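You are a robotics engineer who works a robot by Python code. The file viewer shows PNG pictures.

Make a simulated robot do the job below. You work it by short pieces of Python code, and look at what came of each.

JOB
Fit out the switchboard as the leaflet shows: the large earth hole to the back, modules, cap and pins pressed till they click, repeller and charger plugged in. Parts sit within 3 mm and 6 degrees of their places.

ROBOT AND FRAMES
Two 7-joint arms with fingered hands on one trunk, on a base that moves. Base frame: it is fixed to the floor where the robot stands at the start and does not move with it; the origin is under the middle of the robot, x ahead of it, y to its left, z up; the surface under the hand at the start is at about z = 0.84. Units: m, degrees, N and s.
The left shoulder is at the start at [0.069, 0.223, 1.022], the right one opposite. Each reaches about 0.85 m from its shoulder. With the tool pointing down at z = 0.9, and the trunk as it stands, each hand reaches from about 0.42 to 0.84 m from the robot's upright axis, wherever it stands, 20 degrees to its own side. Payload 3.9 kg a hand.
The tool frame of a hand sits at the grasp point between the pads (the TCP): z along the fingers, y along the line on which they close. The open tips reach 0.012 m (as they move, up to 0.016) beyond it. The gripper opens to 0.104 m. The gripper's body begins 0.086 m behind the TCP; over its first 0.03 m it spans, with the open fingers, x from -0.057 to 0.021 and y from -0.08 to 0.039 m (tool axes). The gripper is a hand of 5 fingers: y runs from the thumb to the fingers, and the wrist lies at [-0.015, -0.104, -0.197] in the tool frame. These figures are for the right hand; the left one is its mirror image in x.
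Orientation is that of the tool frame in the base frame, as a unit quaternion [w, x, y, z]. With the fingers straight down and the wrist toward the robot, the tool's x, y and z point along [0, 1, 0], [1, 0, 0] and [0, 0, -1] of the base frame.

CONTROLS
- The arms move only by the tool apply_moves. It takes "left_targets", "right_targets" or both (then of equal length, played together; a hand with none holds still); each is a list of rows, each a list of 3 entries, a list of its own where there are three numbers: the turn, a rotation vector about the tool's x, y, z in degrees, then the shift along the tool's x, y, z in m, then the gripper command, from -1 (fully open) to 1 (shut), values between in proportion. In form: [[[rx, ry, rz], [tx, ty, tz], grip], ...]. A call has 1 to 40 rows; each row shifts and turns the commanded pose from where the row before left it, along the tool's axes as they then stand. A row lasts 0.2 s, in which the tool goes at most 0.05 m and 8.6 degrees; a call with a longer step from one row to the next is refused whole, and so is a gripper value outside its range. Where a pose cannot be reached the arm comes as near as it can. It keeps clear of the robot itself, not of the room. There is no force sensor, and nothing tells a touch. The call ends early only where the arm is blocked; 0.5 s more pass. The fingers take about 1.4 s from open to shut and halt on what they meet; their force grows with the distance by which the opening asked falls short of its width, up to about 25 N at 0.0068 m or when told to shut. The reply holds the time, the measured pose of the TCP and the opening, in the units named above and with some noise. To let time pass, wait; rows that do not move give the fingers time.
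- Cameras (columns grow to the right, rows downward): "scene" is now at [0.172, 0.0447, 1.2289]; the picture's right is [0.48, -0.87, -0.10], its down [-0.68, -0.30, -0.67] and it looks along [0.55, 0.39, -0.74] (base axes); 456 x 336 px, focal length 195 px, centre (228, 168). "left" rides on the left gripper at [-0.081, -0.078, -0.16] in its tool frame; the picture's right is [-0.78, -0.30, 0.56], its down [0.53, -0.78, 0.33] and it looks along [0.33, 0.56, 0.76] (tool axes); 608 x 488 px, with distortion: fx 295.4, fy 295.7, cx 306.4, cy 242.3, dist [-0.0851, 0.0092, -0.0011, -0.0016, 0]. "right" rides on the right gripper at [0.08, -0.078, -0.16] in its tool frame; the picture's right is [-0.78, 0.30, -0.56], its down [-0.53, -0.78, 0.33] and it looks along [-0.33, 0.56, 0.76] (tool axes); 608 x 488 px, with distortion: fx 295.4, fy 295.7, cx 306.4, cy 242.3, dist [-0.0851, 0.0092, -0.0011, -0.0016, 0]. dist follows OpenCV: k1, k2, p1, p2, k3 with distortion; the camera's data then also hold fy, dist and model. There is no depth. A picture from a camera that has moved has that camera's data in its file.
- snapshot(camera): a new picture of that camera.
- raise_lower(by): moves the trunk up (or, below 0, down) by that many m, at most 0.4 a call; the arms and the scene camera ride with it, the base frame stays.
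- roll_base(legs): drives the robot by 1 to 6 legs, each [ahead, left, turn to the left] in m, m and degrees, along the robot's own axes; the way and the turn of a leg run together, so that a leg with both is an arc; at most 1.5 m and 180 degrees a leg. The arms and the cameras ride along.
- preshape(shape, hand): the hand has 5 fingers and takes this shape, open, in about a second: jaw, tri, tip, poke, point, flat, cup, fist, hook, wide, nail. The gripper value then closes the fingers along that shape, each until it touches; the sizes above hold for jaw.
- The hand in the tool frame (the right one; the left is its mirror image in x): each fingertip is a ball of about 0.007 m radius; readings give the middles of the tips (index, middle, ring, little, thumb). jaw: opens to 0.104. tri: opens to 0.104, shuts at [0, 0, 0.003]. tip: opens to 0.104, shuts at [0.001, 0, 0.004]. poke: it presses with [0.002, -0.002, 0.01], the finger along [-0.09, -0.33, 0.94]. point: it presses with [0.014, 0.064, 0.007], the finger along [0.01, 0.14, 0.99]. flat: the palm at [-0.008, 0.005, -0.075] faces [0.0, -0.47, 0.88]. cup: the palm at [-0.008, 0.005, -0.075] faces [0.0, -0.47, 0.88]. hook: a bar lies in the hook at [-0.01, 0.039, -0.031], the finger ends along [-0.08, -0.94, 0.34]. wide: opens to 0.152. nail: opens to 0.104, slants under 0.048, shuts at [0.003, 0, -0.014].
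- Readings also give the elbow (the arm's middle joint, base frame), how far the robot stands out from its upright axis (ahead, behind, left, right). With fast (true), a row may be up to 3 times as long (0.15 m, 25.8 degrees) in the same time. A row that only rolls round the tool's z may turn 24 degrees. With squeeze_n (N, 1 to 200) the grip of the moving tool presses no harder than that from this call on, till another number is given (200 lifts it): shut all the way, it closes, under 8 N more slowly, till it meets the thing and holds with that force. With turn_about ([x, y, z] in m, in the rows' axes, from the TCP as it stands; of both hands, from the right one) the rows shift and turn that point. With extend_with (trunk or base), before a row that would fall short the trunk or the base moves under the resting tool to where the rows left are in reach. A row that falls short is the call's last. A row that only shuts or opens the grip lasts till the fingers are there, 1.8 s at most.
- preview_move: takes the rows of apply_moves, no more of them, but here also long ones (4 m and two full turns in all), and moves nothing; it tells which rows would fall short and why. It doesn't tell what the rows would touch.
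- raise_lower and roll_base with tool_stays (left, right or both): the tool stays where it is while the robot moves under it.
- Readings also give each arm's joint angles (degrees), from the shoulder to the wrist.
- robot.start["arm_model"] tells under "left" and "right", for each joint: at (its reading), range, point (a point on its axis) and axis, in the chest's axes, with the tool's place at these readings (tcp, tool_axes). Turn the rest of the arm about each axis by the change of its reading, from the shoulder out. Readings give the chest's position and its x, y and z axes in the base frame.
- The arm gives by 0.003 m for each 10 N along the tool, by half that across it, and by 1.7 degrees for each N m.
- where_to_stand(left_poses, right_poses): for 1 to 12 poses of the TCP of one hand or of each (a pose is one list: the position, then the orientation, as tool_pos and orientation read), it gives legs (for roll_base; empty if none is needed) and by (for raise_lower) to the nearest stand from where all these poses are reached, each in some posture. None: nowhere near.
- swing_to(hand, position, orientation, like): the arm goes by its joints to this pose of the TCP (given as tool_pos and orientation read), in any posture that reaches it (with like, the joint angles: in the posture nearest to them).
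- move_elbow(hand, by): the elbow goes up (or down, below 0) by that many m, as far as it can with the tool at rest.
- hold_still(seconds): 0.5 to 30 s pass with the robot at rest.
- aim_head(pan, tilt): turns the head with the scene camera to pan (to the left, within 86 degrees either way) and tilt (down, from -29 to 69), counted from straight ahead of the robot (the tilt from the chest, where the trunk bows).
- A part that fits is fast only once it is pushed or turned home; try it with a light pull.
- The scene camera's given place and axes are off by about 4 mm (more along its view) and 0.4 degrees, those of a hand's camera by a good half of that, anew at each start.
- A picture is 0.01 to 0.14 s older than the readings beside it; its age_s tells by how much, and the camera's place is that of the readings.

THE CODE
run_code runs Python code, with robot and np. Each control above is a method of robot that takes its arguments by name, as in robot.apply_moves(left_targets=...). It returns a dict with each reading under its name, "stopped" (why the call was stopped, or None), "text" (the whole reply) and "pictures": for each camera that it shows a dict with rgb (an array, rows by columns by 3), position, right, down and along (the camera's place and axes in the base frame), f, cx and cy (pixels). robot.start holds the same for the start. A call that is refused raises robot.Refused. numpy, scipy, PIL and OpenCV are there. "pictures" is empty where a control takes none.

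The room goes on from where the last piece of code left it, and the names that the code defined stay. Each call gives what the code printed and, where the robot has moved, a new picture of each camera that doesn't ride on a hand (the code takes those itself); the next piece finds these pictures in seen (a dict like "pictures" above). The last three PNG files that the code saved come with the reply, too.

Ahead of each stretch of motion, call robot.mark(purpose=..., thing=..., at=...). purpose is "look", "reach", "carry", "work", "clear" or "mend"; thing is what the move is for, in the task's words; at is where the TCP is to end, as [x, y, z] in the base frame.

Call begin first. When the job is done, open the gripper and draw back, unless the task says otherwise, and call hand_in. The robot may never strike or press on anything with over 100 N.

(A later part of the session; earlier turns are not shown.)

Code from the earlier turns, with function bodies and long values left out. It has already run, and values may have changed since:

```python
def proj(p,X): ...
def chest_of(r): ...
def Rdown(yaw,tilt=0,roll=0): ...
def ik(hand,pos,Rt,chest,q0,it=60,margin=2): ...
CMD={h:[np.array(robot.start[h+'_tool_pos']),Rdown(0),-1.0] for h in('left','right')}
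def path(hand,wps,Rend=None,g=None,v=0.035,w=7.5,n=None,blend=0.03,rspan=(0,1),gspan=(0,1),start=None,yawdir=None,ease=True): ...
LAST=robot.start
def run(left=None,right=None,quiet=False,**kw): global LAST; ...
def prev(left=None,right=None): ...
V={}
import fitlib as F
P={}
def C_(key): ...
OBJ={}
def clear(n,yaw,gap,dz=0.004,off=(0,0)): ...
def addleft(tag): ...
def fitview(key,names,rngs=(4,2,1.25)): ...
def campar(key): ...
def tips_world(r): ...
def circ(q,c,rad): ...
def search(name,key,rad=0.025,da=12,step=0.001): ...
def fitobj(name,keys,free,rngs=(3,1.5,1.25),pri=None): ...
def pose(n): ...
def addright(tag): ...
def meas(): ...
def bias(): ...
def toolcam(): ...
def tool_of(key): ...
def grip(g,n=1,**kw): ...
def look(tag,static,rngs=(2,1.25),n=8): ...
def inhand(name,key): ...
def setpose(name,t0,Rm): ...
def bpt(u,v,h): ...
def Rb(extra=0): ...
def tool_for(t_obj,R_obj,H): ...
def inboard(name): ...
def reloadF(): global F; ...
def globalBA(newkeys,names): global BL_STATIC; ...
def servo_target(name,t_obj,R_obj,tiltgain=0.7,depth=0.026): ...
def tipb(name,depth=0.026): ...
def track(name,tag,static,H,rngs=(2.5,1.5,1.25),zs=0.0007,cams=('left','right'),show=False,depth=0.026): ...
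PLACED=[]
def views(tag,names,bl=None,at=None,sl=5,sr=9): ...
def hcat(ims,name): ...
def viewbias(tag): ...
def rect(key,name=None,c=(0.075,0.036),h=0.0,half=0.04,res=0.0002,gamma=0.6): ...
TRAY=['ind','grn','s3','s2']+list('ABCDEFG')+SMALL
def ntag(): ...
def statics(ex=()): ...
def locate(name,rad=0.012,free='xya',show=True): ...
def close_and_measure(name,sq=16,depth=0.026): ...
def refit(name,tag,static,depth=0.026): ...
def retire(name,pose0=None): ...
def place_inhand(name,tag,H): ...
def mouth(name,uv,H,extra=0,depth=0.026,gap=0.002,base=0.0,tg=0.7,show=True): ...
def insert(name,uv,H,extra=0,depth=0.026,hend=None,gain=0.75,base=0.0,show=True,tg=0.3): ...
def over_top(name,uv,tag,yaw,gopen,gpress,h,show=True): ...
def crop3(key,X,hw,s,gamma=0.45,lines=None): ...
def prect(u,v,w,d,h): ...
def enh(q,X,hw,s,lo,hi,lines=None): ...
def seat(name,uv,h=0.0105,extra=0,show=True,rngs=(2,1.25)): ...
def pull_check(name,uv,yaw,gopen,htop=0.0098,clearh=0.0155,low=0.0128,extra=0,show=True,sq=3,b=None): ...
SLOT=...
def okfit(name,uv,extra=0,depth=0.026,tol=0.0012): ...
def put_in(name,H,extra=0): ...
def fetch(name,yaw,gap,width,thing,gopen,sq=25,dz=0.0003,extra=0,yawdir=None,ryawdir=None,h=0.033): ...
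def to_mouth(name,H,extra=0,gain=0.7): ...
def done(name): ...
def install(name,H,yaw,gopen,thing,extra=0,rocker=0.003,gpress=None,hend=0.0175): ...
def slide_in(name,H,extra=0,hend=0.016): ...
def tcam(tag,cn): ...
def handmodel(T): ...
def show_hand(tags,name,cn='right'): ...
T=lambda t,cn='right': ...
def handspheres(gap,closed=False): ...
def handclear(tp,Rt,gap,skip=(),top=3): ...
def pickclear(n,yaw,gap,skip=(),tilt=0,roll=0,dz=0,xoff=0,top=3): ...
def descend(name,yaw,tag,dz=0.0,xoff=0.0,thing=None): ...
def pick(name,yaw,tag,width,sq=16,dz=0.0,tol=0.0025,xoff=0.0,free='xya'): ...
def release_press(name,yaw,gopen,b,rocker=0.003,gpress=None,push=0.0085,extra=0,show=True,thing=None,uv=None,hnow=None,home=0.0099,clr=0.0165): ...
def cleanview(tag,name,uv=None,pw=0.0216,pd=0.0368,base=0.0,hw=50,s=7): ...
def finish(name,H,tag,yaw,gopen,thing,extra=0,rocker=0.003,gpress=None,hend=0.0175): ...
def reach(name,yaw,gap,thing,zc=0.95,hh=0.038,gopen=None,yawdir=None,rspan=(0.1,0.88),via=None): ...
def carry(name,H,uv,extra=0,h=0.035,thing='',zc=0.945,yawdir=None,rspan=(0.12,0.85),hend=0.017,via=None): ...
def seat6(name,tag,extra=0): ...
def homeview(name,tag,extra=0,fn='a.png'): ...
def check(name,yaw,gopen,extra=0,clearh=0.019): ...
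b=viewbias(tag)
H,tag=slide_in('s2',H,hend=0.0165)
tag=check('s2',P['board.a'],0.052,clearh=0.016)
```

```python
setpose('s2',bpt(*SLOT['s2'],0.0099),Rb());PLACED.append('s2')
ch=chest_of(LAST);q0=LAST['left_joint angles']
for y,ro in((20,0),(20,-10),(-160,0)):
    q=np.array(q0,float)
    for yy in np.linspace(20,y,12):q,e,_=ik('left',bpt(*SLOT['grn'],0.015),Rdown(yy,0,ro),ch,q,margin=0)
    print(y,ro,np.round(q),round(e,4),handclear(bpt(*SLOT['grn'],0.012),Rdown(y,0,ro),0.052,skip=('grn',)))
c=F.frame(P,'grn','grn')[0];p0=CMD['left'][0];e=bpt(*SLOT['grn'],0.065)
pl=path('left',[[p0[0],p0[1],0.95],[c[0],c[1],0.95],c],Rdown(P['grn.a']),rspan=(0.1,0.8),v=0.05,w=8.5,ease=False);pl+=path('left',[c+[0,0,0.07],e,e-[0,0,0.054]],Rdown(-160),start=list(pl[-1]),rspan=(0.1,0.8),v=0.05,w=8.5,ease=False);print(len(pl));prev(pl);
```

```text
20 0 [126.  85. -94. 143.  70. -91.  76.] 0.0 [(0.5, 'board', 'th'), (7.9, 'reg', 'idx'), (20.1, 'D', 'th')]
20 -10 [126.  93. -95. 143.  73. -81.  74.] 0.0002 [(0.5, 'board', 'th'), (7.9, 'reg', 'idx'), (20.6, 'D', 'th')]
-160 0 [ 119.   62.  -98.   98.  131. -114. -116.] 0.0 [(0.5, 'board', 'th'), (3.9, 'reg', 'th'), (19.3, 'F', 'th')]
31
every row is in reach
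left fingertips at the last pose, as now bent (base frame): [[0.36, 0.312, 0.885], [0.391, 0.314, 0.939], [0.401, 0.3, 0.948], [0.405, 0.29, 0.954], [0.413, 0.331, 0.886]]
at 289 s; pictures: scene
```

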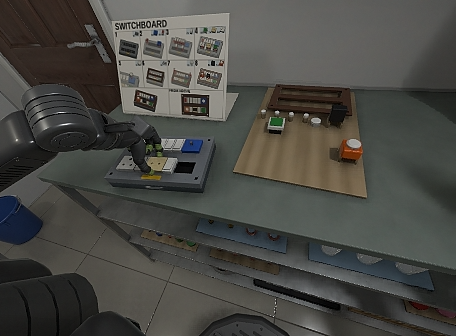

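```python
import inspect
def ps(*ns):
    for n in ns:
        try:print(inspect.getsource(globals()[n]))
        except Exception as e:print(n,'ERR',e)
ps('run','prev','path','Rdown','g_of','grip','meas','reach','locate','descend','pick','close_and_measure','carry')
```

```text
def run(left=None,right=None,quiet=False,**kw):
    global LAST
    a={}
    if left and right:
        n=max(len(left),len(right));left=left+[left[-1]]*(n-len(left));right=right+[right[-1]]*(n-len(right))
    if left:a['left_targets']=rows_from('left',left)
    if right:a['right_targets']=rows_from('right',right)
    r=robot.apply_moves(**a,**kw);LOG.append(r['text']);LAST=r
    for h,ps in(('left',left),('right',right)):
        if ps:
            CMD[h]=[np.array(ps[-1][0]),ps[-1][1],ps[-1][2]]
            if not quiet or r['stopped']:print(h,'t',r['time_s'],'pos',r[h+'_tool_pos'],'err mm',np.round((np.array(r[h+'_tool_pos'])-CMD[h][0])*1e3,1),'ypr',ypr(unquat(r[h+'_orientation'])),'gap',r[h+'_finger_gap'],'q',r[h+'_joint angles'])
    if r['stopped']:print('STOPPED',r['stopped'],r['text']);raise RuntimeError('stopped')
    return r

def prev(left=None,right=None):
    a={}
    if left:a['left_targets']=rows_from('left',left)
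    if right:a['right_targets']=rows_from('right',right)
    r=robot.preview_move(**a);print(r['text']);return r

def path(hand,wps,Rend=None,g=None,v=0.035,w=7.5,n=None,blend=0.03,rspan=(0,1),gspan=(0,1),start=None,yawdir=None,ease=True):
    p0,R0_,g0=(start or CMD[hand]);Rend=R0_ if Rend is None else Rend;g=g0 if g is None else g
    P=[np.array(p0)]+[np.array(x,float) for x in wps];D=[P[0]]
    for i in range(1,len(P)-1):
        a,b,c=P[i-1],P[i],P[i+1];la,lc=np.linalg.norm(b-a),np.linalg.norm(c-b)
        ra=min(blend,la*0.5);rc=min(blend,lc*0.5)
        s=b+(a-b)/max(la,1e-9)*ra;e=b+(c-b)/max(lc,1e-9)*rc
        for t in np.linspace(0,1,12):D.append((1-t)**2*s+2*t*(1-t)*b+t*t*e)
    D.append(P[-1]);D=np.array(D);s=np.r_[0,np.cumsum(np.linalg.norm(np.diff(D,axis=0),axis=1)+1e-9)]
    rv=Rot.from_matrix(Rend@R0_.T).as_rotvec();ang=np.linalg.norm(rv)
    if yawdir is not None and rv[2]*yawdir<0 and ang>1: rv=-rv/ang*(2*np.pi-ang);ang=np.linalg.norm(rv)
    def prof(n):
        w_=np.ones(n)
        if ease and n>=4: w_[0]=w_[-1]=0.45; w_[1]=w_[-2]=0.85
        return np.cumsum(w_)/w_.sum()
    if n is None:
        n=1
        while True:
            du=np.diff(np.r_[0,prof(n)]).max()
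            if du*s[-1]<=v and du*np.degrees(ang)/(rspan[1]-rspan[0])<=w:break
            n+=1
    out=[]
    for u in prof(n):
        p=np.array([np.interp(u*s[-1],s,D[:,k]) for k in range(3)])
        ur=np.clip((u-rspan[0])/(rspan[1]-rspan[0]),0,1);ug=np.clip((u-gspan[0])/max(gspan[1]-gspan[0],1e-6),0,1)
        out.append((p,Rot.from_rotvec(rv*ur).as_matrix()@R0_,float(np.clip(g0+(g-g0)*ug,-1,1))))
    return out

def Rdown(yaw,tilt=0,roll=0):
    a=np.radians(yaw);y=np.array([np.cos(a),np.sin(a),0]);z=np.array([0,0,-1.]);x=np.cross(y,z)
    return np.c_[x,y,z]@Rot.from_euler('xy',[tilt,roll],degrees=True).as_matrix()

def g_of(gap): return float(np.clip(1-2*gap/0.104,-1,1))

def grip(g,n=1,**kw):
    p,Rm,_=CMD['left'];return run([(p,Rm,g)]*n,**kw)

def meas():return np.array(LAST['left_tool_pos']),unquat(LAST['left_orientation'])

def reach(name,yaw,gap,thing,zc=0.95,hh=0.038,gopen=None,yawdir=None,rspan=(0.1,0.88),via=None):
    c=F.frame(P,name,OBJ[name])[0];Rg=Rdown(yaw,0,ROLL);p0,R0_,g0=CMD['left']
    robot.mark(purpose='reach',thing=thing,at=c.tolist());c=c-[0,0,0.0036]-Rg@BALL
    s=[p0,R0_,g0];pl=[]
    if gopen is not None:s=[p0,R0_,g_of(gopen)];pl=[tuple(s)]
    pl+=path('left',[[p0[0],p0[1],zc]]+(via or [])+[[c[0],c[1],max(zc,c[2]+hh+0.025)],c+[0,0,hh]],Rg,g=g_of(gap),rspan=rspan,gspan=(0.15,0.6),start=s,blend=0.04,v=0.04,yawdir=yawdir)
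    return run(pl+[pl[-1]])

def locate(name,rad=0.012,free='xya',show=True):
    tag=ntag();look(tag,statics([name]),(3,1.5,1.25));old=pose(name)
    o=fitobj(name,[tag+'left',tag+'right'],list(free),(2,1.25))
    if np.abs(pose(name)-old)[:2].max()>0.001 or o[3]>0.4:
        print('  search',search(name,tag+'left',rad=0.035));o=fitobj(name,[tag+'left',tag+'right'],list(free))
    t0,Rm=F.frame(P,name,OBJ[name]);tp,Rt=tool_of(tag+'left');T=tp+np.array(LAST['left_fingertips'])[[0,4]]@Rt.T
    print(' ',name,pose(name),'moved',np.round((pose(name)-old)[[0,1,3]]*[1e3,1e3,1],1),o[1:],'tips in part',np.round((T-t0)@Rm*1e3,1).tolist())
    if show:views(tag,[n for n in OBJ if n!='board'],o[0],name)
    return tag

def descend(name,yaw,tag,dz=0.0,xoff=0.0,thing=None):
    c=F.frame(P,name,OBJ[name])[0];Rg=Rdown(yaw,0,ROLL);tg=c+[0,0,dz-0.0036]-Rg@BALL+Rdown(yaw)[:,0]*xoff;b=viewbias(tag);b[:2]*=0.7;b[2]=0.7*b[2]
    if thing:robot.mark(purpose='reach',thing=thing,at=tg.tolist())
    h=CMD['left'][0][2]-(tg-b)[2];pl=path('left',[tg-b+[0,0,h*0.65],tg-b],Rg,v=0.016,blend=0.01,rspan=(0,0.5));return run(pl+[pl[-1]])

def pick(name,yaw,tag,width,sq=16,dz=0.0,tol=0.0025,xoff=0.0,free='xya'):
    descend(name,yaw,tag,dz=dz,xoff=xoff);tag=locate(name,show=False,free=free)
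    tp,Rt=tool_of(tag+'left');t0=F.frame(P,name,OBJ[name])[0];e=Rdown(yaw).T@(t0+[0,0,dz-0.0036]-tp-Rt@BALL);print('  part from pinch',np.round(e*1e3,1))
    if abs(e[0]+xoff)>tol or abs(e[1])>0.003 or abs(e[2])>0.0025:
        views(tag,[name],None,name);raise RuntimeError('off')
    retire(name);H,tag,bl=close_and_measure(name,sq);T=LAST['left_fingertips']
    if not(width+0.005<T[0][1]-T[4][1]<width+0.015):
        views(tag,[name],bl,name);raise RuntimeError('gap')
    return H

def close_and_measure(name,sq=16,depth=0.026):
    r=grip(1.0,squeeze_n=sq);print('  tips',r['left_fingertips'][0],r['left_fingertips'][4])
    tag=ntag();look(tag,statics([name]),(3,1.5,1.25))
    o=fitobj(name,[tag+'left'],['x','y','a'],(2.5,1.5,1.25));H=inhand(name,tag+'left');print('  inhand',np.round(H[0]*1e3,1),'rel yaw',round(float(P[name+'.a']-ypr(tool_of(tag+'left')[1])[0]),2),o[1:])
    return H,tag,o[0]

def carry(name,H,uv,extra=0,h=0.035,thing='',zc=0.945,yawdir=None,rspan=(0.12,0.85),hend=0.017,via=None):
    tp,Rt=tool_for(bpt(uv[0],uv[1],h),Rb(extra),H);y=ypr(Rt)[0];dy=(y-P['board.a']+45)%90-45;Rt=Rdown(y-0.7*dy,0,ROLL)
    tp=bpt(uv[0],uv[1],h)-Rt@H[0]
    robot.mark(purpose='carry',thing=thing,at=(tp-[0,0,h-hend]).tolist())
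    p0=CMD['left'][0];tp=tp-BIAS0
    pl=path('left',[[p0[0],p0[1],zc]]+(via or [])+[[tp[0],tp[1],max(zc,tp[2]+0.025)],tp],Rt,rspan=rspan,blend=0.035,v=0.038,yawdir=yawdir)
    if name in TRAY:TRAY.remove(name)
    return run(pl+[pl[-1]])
at 289 s; pictures: none, as the robot has not moved
```

```python
print(PLACED,TRAY,SLOT['grn'])
H,tag=fetch('grn',P['grn.a'],0.055,0.045,'green module',0.052,sq=16)
```

```text
['reg', 'ind', 'A', 'G', 'C', 'B', 'F', 'E', 'D', 's3', 's2'] ['grn', 'pin1', 'pin2', 'pin3', 'pin4', 'cap', 'rep', 'chg', 'cover'] (0.075, -0.036)
left t 295.1 pos [0.6469, 0.1791, 0.9099] err mm [-0.1 -1.3 -1.5] ypr [-77.03   0.24  -0.09] gap 0.0547 q [110.7, 32.9, -89.3, 55.8, 122.9, -76.6, -55.2]
v111 tool by view [0.6469 0.1788 0.9089] [-77.1    0.09  -0.21] minus reading mm [ 0.  -0.3 -1. ]
  grn [  0.647    0.181    0.8734 -77.6045   0.       0.    ] moved [ 0.2  0.  -0. ] ({'x': 0.06, 'y': 0.06, 'a': 0.22}, 301, 0.28) tips in part [[0.2, 35.7, 31.7], [0.7, -33.2, 32.5]]
  clear [(np.float64(37.7), 'pin3'), (np.float64(43.5), 'pin1')]
left t 296.3 pos [0.6483, 0.1837, 0.874] err mm [ 1.1  2.1 -1.4] ypr [-77.03   0.13  -0.1 ] gap 0.0547 q [106.9, 33.8, -88.8, 56.8, 121.6, -74.0, -56.9]
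v112 tool by view [0.6482 0.184  0.8733] [-77.17  -0.    -0.2 ] minus reading mm [-0.1  0.3 -0.7]
  grn [  0.6472   0.1811   0.8734 -77.753    0.       0.    ] moved [ 0.2  0.1 -0.1] ({'x': 0.05, 'y': 0.07, 'a': 0.21}, 258, 0.31) tips in part [[-2.0, 31.0, -3.9], [-1.4, -37.9, -3.2]]
  part from pinch [-1.6  3.2 -0.4]
Traceback (most recent call last):
  File "code102", line 2, in <module>
    H,tag=fetch('grn',P['grn.a'],0.055,0.045,'green module',0.052,sq=16)
          ~~~~~^^^^^^^^^^^^^^^^^^^^^^^^^^^^^^^^^^^^^^^^^^^^^^^^^^^^^^^^^
  File "code62", line 10, in fetch
    H=pick(name,yaw,tag,width,sq=sq,dz=dz)
  File "code75", line 18, in pick
    views(tag,[name],None,name);raise RuntimeError('off')
                                ^^^^^^^^^^^^^^^^^^^^^^^^^
RuntimeError: off
at 296 s; pictures: scene, v_v112.png
```

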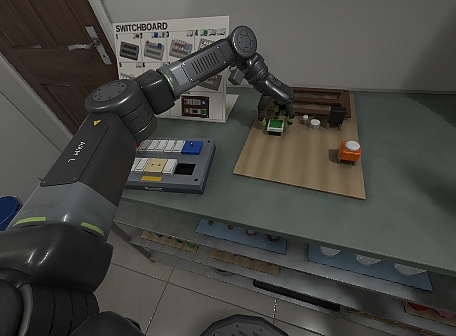

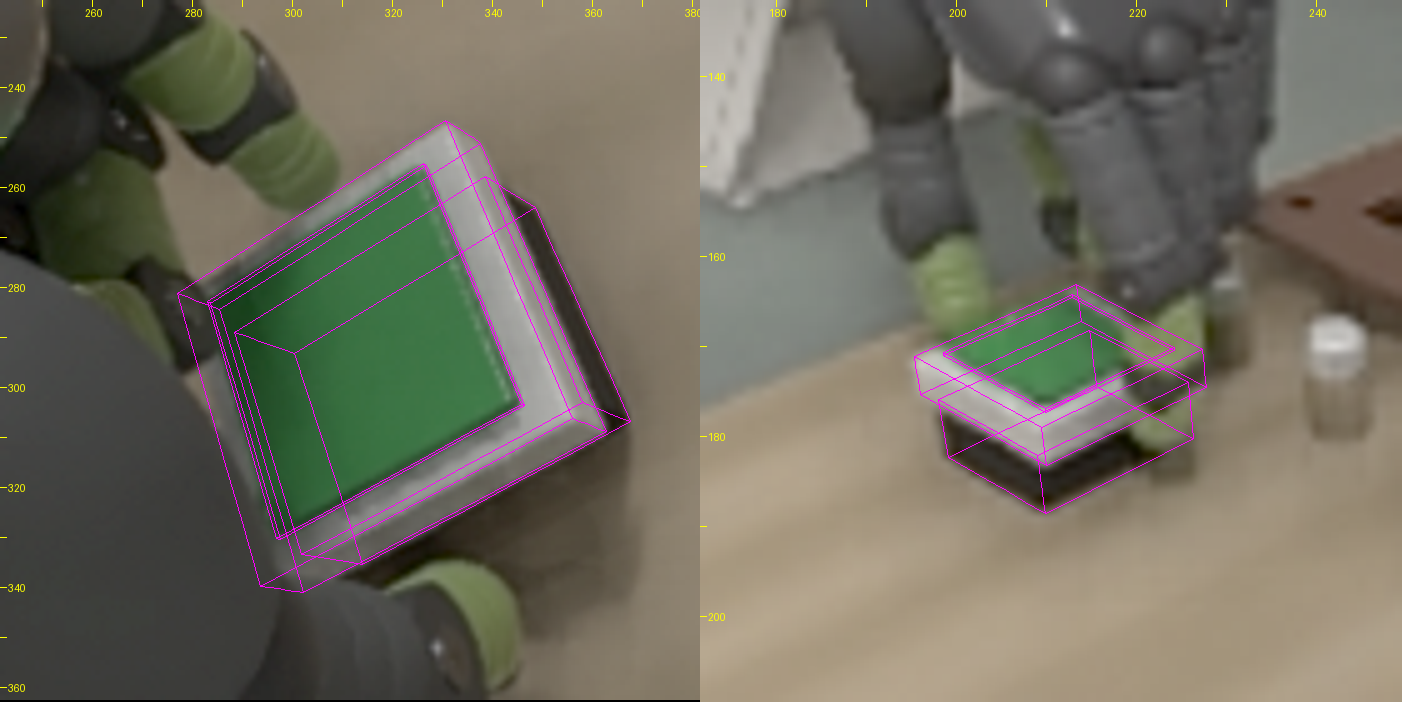

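```python
p,Rt,g=CMD['left'];e=Rt@np.array([-0.0014,0.0030,0])
run([(p+e,Rt,g)])
retire('grn');H,tag,bl=close_and_measure('grn',16);T=LAST['left_fingertips'];print(T[0][1]-T[4][1])
if 0.050<T[0][1]-T[4][1]<0.060 and abs(H[0][0])<0.003:
    carry('grn',H,SLOT['grn'],thing='green module',h=0.033);tag=ntag();H=track('grn',tag,['board']+PLACED,H,show=True)
else: views(tag,['grn'],bl,'grn')
```

```text
left t 296.9 pos [0.6466, 0.1782, 0.8744] err mm [ 0.1 -0.1 -1. ] ypr [-77.26   0.25  -0.2 ] gap 0.0547 q [106.9, 33.6, -88.7, 57.4, 121.3, -73.7, -56.2]
left t 298.1 pos [0.6467, 0.1786, 0.8743] err mm [ 0.2  0.3 -1.1] ypr [-77.03   0.13  -0.1 ] gap 0.0399 q [106.9, 33.6, -88.7, 57.4, 121.3, -73.7, -56.2]
  tips [-0.0009, 0.0262, 0.0036] [0.0, -0.0297, 0.003]
v113 tool by view [0.6471 0.1792 0.8741] [-77.04   0.06  -0.1 ] minus reading mm [ 0.4  0.6 -0.2]
  inhand [ 0.1 -0.6  0.7] rel yaw -0.6 ({'x': 0.05, 'y': 0.07, 'a': 0.22}, 209, 0.32)
0.055900000000000005
left t 302.5 pos [0.3874, 0.3228, 0.9094] err mm [ 0.4  0.7 -2.5] ypr [20.52  0.07  0.09] gap 0.0378 q [139.2, 83.7, -104.2, 142.3, 74.0, -92.8, 76.1]
v114 tool by view [0.3854 0.3222 0.9109] [20.45 -0.06  0.13] minus reading mm [-2.  -0.6  1.5]
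  grn top [ 75.16 -36.86  31.24] ang [ 0.13 -0.35 -1.08] tip [ 75.65 -37.02   5.25] inhand [-0.9 -0.4  0.3] fit ({'x': 0.12, 'y': 0.17, 'z': 0.3, 'a': 0.21, 'ru': 0.38, 'rv': 0.29}, 209, 0.41)
at 303 s; pictures: scene, v_v114.png
```

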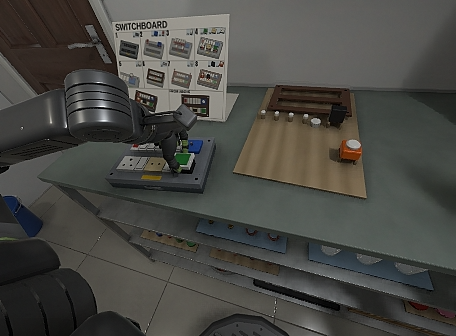

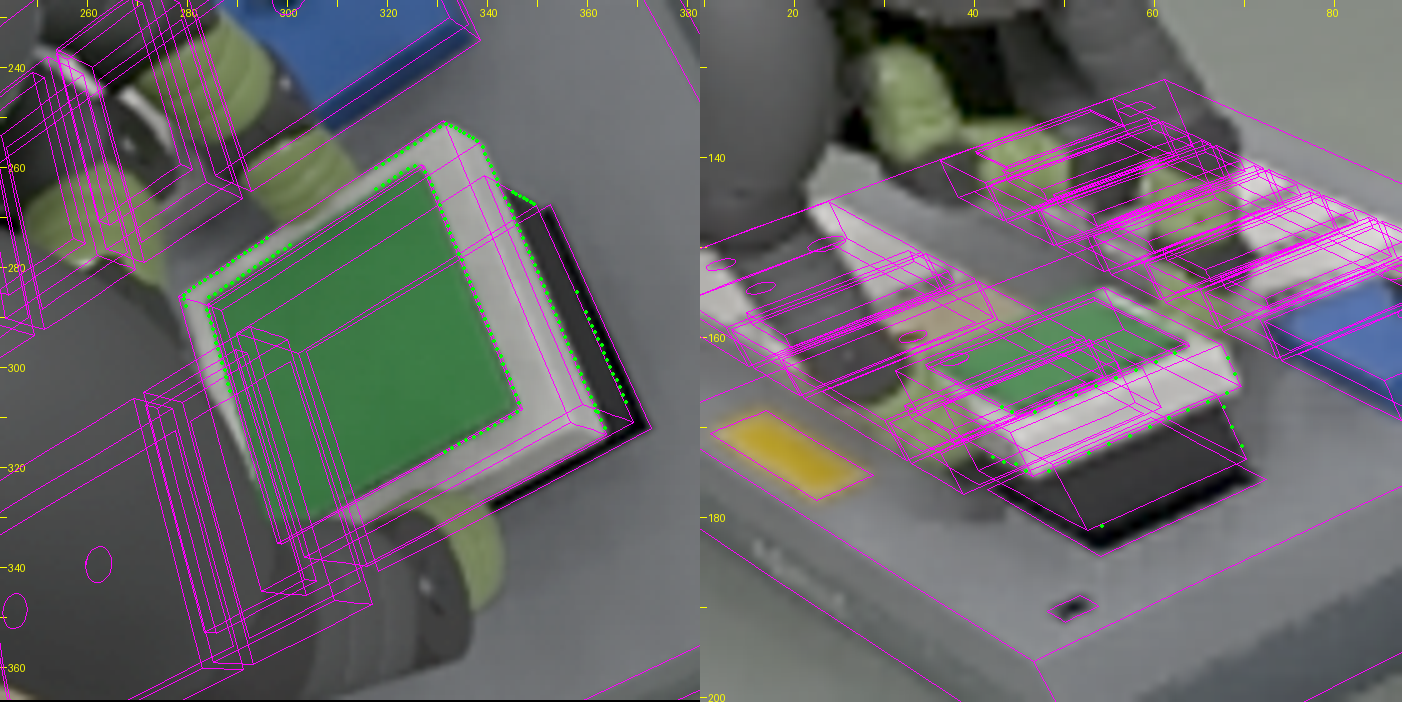

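```python
H,tag=to_mouth('grn',H)
b=viewbias(tag);print('bias',b);b[2]=np.clip(b[2],-0.0005,0.0012)
H,tag=slide_in('grn',H,hend=0.0165)
tag=release_press('grn',P['board.a'],0.052,b,rocker=0.001,gpress=0.016,thing='green module',show=False,push=0.009)
seat6('grn',tag);homeview('grn',tag)
```

```text
left t 303.4 pos [0.3873, 0.3233, 0.9081] err mm [-0.2  0.8 -0.6] ypr [20.36 -0.3   0.77] gap 0.0385 q [138.6, 83.4, -104.5, 142.6, 72.9, -92.8, 76.4]
v115 tool by view [0.387  0.3223 0.9071] [20.49 -0.3   0.68] minus reading mm [-0.3 -1.  -1. ]
  grn top [ 75.69 -35.38  27.53] ang [ 0.45 -0.27 -0.44] tip [ 75.89 -35.5    1.53] inhand [-1.  -0.4  0.1] fit ({'x': 0.12, 'y': 0.17, 'z': 0.31, 'a': 0.21, 'ru': 0.37, 'rv': 0.31}, 198, 0.4)
bias [-0.0006 -0.0002 -0.0016]
left t 305.0 pos [0.3869, 0.3227, 0.8968] err mm [-0.3 -0.1 -0.8] ypr [19.95 -0.21  0.7 ] gap 0.0385 q [136.9, 84.3, -105.4, 143.4, 70.7, -91.3, 76.4]
v116 tool by view [0.386  0.3226 0.8959] [19.98 -0.27  0.69] minus reading mm [-0.9 -0.1 -0.9]
  grn top [ 75.46 -36.17  16.64] ang [ 1.09 -0.89  0.3 ] tip [ 75.32 -36.57  -9.36] inhand [-1.4 -0.4 -0.1] fit ({'x': 0.11, 'y': 0.16, 'z': 0.28, 'a': 0.21, 'ru': 0.4, 'rv': 0.36}, 203, 0.41)
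left t 309.8 pos [0.3846, 0.3191, 0.9046] err mm [-2.8 -3.  11.3] ypr [20.04 -0.39 -0.15] gap 0.0178 q [137.0, 84.1, -105.2, 142.9, 71.3, -90.8, 76.5]
  tips [-0.0011, 0.0105, 0.0017] [0.0007, -0.0148, 0.0016]
v117 tool by view [0.3841 0.32   0.9039] [20.16 -0.47  0.08] minus reading mm [-0.5  0.9 -0.7]
  seat grn [ 75.02 -36.44  10.7 ] [ 0.3 -0.   0. ] ({'x': 0.12, 'y': 0.18, 'z': 0.39, 'a': 0.29}, 130, 0.21) TCP over board 24.5
  6dof [ 74.86 -36.28  10.17] [ 0.4  -0.33 -0.5 ] ({'x': 0.14, 'y': 0.23, 'z': 0.52, 'a': 0.49, 'ru': 1.38, 'rv': 0.68}, 122, 0.22)
at 310 s; pictures: scene, a.png
```

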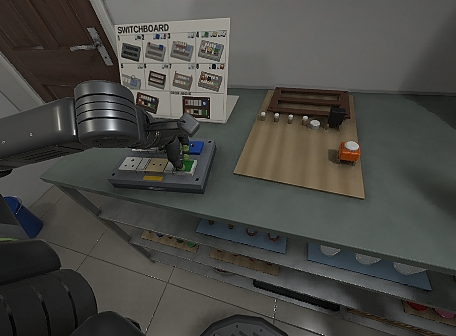

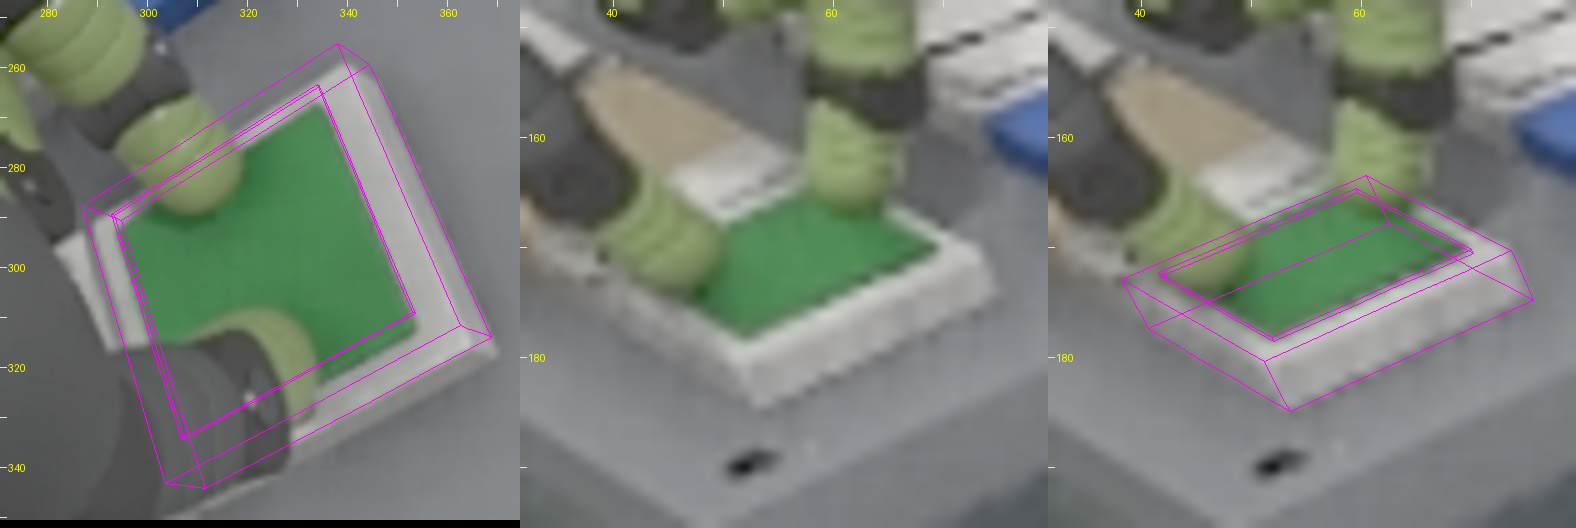

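```python
tag=check('grn',P['board.a'],0.052,clearh=0.017)
```

```text
left t 312.9 pos [0.3868, 0.3212, 0.895] err mm [ 0.1 -0.7 -0.4] ypr [19.95  0.07  0.09] gap 0.0421 q [135.3, 84.5, -105.3, 143.4, 69.9, -90.2, 76.8]
  tips [0.0001, 0.0281, 0.0039] [0.0007, -0.0289, 0.0032]
v118 tool by view [0.386  0.3211 0.8941] [19.93 -0.1   0.04] minus reading mm [-0.8 -0.1 -0.9]
  seat grn [ 74.94 -36.22  11.06] [ 0.32 -0.    0.  ] ({'x': 0.12, 'y': 0.17, 'z': 0.31, 'a': 0.22}, 207, 0.38) TCP over board 14.7
  6dof [ 74.99 -36.33  11.18] [ 0.53 -0.83  0.19] ({'x': 0.13, 'y': 0.19, 'z': 0.36, 'a': 0.23, 'ru': 0.47, 'rv': 0.4}, 205, 0.38)
at 313 s; pictures: scene, a.png
```

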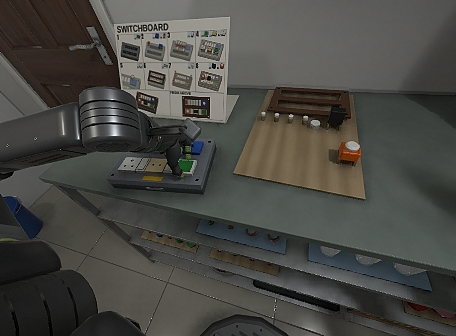

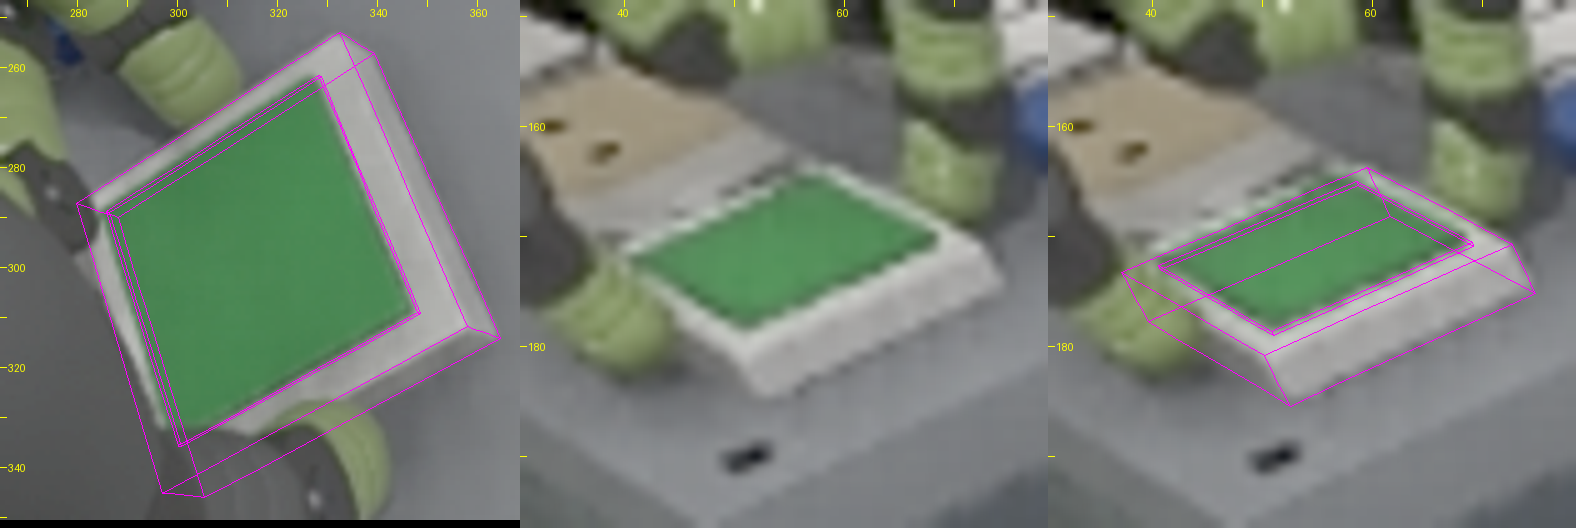

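```python
import cv2
def reg_shift(a,b,box,mask=None):
    A=cv2.cvtColor(a,cv2.COLOR_RGB2GRAY).astype(np.float32);Bq=cv2.cvtColor(b,cv2.COLOR_RGB2GRAY).astype(np.float32)
    from scipy.optimize import least_squares
    from scipy.ndimage import map_coordinates as mc
    yy,xx=np.mgrid[box[1]:box[3],box[0]:box[2]];t=A[yy,xx]
    f=lambda x:(mc(Bq,[yy+x[1],xx+x[0]],order=3)*x[2]+x[3]-t).ravel()
    s=least_squares(f,[0,0,1,0],loss='soft_l1',f_scale=3,x_scale=[.1,.1,.01,1],diff_step=None);return np.round(s.x[:2],2)
a=V['v117']['right']['rgb'];b_=V['v118']['right']['rgb']
for nm,X,hw in(('hole FR',bpt(0.113,-0.068,0),4),('board corner',bpt(0.125,-0.0825,0),6),('hole BR',bpt(0.113,0.068,0),4),('reg corner',bpt(0.099,0.0135,0.005),5),('label',bpt(0,-0.07,0),6),('grn FR corner',bpt(0.099,-0.0585,0.006),5),('grn right edge',bpt(0.099,-0.03,0.006),5)):
    uv=np.round(proj(C_('v117right'),X)).astype(int);print(nm,uv,reg_shift(a,b_,(uv[0]-hw,uv[1]-hw,uv[0]+hw+1,uv[1]+hw+1)))
c=bpt(0.075,-0.036,0.005);print('px per mm up',proj(C_('v117right'),c+[0,0,0.001])-proj(C_('v117right'),c))
hcat([crop3('v117right',c,30,12,0.5),crop3('v118right',c,30,12,0.5)],'a.png')
hcat([crop3('v117left',c,70,5,0.5),crop3('v118left',c,70,5,0.5)],'b.png')
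```

```text
hole FR [ 52 190] [-0.   -0.06]
board corner [ 48 195] [-1.02  0.4 ]
hole BR [116 160] [ 0. -0.]
reg corner [ 87 167] [-0.17  0.47]
label [ 22 172] [-0.43  0.17]
grn FR corner [ 52 182] [-0.06  0.05]
grn right edge [ 66 176] [-0.01 -0.14]
px per mm up [-0.2218 -0.4499]
at 313 s; pictures: a.png, b.png
```

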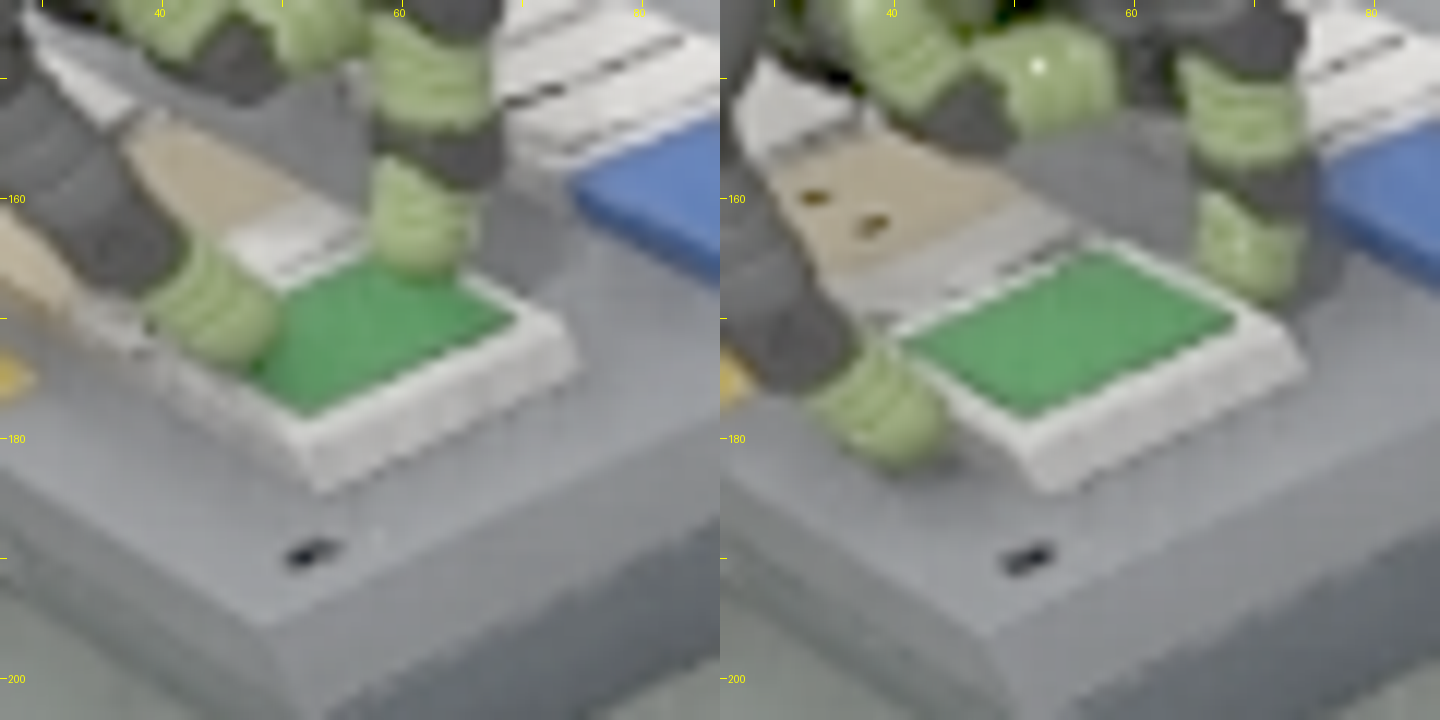

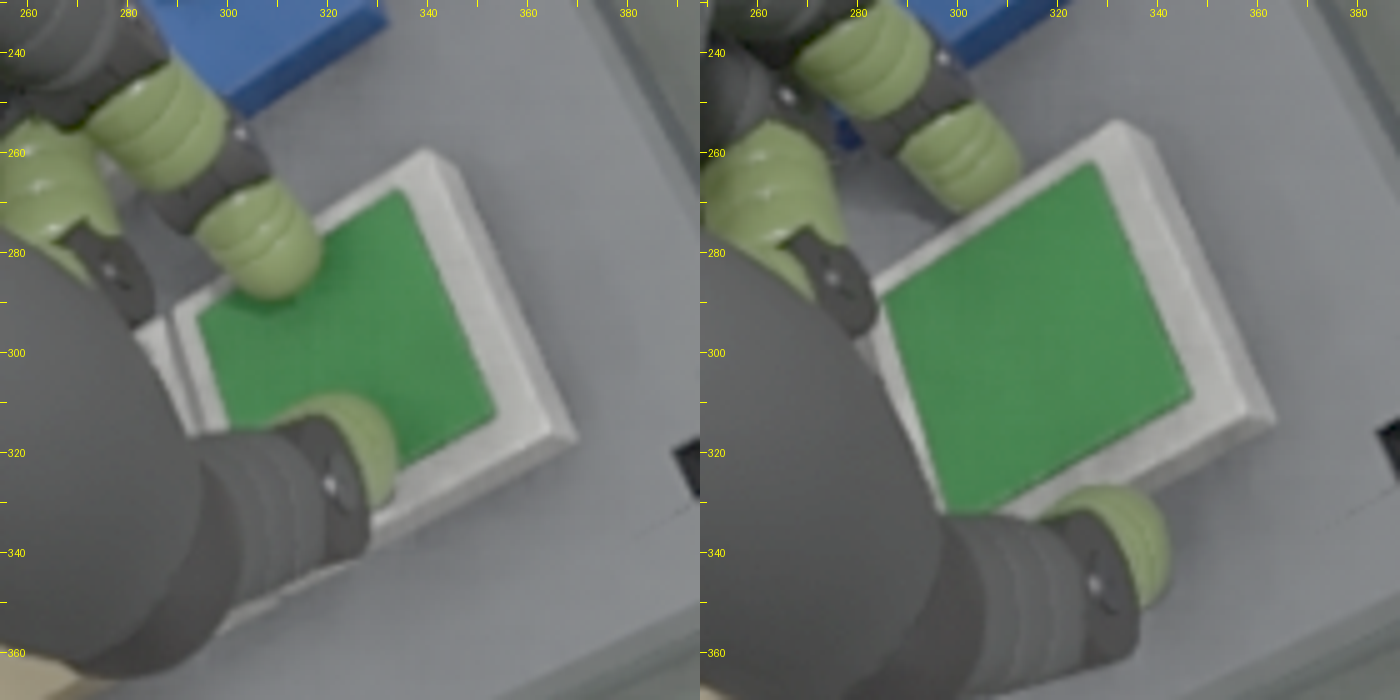

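```python
setpose('grn',bpt(*SLOT['grn'],0.0099),Rb());PLACED.append('grn');OBJ['grn']=OBJ['grn'];print(OBJ)
print({k:round(float(P[k]),4) for k in('capr','caph','pinr','pinh','cW','cD','cH','rW','rD','rH','rv','rch','rcr','CW','CD','Ct','Cw','Cd','Cv','Cpu','Cpv','Cpr','zt','hf','hb','BH','pu','pv','ph')})
ch=chest_of(LAST);q0=np.array(LAST['left_joint angles'])
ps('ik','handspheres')
for yaw in(-50,-35,-20,-5,10,25,40):
    print(yaw,pickclear('cap',yaw,0.036),ik('left',F.frame(P,'cap','cap')[0],Rdown(yaw),ch,np.array([110.7,32.9,-89.3,55.8,122.9,-76.6,0])))
```

```text
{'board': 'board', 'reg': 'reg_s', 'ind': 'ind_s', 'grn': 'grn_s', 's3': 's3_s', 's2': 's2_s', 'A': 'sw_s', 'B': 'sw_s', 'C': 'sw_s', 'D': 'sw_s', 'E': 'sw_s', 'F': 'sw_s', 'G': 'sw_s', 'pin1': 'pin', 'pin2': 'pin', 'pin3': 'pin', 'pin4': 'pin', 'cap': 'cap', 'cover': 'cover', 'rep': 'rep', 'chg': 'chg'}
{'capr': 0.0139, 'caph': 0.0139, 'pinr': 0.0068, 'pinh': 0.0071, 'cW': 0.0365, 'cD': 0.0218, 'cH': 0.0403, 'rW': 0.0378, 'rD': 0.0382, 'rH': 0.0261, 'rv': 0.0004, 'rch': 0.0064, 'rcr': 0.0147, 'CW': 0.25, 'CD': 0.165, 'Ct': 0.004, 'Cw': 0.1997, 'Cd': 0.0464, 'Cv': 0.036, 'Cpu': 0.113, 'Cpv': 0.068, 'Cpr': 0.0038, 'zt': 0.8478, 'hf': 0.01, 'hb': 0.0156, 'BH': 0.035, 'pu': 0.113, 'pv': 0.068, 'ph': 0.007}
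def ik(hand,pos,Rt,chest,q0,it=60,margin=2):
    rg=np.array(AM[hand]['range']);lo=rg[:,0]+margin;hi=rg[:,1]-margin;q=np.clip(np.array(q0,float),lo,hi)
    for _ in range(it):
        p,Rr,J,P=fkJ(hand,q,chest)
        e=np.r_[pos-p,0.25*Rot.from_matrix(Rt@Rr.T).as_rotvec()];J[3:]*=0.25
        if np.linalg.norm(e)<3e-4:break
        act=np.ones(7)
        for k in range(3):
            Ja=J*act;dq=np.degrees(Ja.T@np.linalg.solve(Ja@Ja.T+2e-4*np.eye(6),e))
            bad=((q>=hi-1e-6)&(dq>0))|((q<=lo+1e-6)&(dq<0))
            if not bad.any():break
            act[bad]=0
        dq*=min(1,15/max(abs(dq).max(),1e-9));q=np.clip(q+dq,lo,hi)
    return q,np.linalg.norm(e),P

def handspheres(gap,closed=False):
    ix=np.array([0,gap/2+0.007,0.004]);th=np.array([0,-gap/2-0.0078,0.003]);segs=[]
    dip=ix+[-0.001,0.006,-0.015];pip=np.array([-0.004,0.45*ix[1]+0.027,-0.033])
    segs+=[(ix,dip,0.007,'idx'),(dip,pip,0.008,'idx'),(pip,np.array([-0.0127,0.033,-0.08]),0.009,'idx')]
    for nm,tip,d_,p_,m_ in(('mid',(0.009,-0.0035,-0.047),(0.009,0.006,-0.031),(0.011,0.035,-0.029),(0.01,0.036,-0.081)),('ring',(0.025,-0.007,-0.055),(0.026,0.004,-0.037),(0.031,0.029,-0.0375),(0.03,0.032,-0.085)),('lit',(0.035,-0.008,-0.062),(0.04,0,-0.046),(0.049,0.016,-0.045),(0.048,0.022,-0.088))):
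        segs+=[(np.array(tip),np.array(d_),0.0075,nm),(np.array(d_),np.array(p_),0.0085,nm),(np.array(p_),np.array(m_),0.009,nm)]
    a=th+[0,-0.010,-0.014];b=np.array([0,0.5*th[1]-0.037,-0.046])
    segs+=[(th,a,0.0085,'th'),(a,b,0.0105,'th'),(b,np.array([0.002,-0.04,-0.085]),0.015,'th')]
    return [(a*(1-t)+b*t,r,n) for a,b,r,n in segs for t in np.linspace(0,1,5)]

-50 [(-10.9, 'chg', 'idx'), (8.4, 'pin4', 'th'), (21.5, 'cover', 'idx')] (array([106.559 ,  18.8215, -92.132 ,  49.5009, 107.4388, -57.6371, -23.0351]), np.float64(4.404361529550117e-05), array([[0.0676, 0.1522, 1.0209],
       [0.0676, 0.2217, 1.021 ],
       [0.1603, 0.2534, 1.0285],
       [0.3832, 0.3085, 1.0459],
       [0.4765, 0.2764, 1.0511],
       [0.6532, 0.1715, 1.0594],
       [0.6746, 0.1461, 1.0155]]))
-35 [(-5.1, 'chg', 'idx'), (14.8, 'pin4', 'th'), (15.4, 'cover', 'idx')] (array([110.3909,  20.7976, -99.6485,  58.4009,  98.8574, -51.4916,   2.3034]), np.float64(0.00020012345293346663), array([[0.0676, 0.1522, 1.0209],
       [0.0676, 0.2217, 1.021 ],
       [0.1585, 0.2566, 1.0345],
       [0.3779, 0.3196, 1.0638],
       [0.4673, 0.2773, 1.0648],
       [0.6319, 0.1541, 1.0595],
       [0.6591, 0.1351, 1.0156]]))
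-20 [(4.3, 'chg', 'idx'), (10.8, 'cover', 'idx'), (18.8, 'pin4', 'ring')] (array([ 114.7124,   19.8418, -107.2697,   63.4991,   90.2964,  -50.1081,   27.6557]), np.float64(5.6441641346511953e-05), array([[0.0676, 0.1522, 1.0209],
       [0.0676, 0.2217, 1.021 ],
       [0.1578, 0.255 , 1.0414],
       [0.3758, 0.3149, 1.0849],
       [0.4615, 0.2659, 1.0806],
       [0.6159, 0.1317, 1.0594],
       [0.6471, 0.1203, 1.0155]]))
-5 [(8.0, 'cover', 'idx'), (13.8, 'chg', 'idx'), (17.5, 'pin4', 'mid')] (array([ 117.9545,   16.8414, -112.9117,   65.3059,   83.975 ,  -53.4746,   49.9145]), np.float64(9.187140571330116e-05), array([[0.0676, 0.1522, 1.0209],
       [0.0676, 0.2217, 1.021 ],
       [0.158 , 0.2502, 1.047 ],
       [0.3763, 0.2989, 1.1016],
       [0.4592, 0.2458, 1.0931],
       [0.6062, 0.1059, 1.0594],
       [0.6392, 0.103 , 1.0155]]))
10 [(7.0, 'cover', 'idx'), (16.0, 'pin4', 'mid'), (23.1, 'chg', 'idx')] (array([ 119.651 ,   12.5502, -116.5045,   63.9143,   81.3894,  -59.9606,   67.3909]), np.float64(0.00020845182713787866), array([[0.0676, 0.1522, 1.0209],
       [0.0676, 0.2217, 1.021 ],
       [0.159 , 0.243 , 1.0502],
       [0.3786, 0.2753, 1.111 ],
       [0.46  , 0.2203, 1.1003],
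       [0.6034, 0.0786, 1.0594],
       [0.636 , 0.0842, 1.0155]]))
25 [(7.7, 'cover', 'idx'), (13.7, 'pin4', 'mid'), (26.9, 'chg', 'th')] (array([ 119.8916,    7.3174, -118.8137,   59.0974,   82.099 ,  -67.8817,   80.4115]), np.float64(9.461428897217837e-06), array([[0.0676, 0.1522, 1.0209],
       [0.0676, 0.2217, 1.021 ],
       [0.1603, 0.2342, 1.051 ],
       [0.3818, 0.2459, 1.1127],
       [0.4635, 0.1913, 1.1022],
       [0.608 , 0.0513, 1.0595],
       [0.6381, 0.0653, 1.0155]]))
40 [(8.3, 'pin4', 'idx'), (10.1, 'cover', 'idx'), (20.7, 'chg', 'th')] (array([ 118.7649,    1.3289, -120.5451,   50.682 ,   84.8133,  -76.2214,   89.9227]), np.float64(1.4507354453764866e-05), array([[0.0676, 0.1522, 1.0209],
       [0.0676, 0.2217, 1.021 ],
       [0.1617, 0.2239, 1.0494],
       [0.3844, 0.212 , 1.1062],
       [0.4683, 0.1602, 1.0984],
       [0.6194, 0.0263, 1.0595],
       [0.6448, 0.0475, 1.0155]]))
at 313 s; pictures: none, as the robot has not moved
```

```python
reach('cap',20,0.038,'knob cap',gopen=0.052,hh=0.04)
tag=locate('cap',free='xyz',show=False)
c=F.frame(P,'cap','cap')[0]
hcat([crop3(tag+'left',c,60,7,0.6),crop3(tag+'right',c,30,14,0.6)],'a.png');views(tag,['cap','pin4','chg','cover'],None,'cap')
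```

```text
left t 318.2 pos [0.712, 0.083, 0.901] err mm [ 2.4  0.9 -1.2] ypr [20.52 -0.16 -0.03] gap 0.0392 q [118.9, 11.3, -106.3, 60.5, 75.4, -73.9, 72.8]
v119 tool by view [0.7109 0.0825 0.9018] [20.5  -0.03 -0.07] minus reading mm [-1.1 -0.5  0.8]
  cap [0.7092 0.0819 0.862  0.9147 0.     0.    ] moved [0.2 0.  0. ] ({'x': 0.22, 'y': 0.4, 'z': 0.73}, 91, 0.39) tips in part [[-9.3, 25.9, 36.1], [8.5, -22.8, 36.0]]
at 318 s; pictures: scene, a.png, v_v119.png
```

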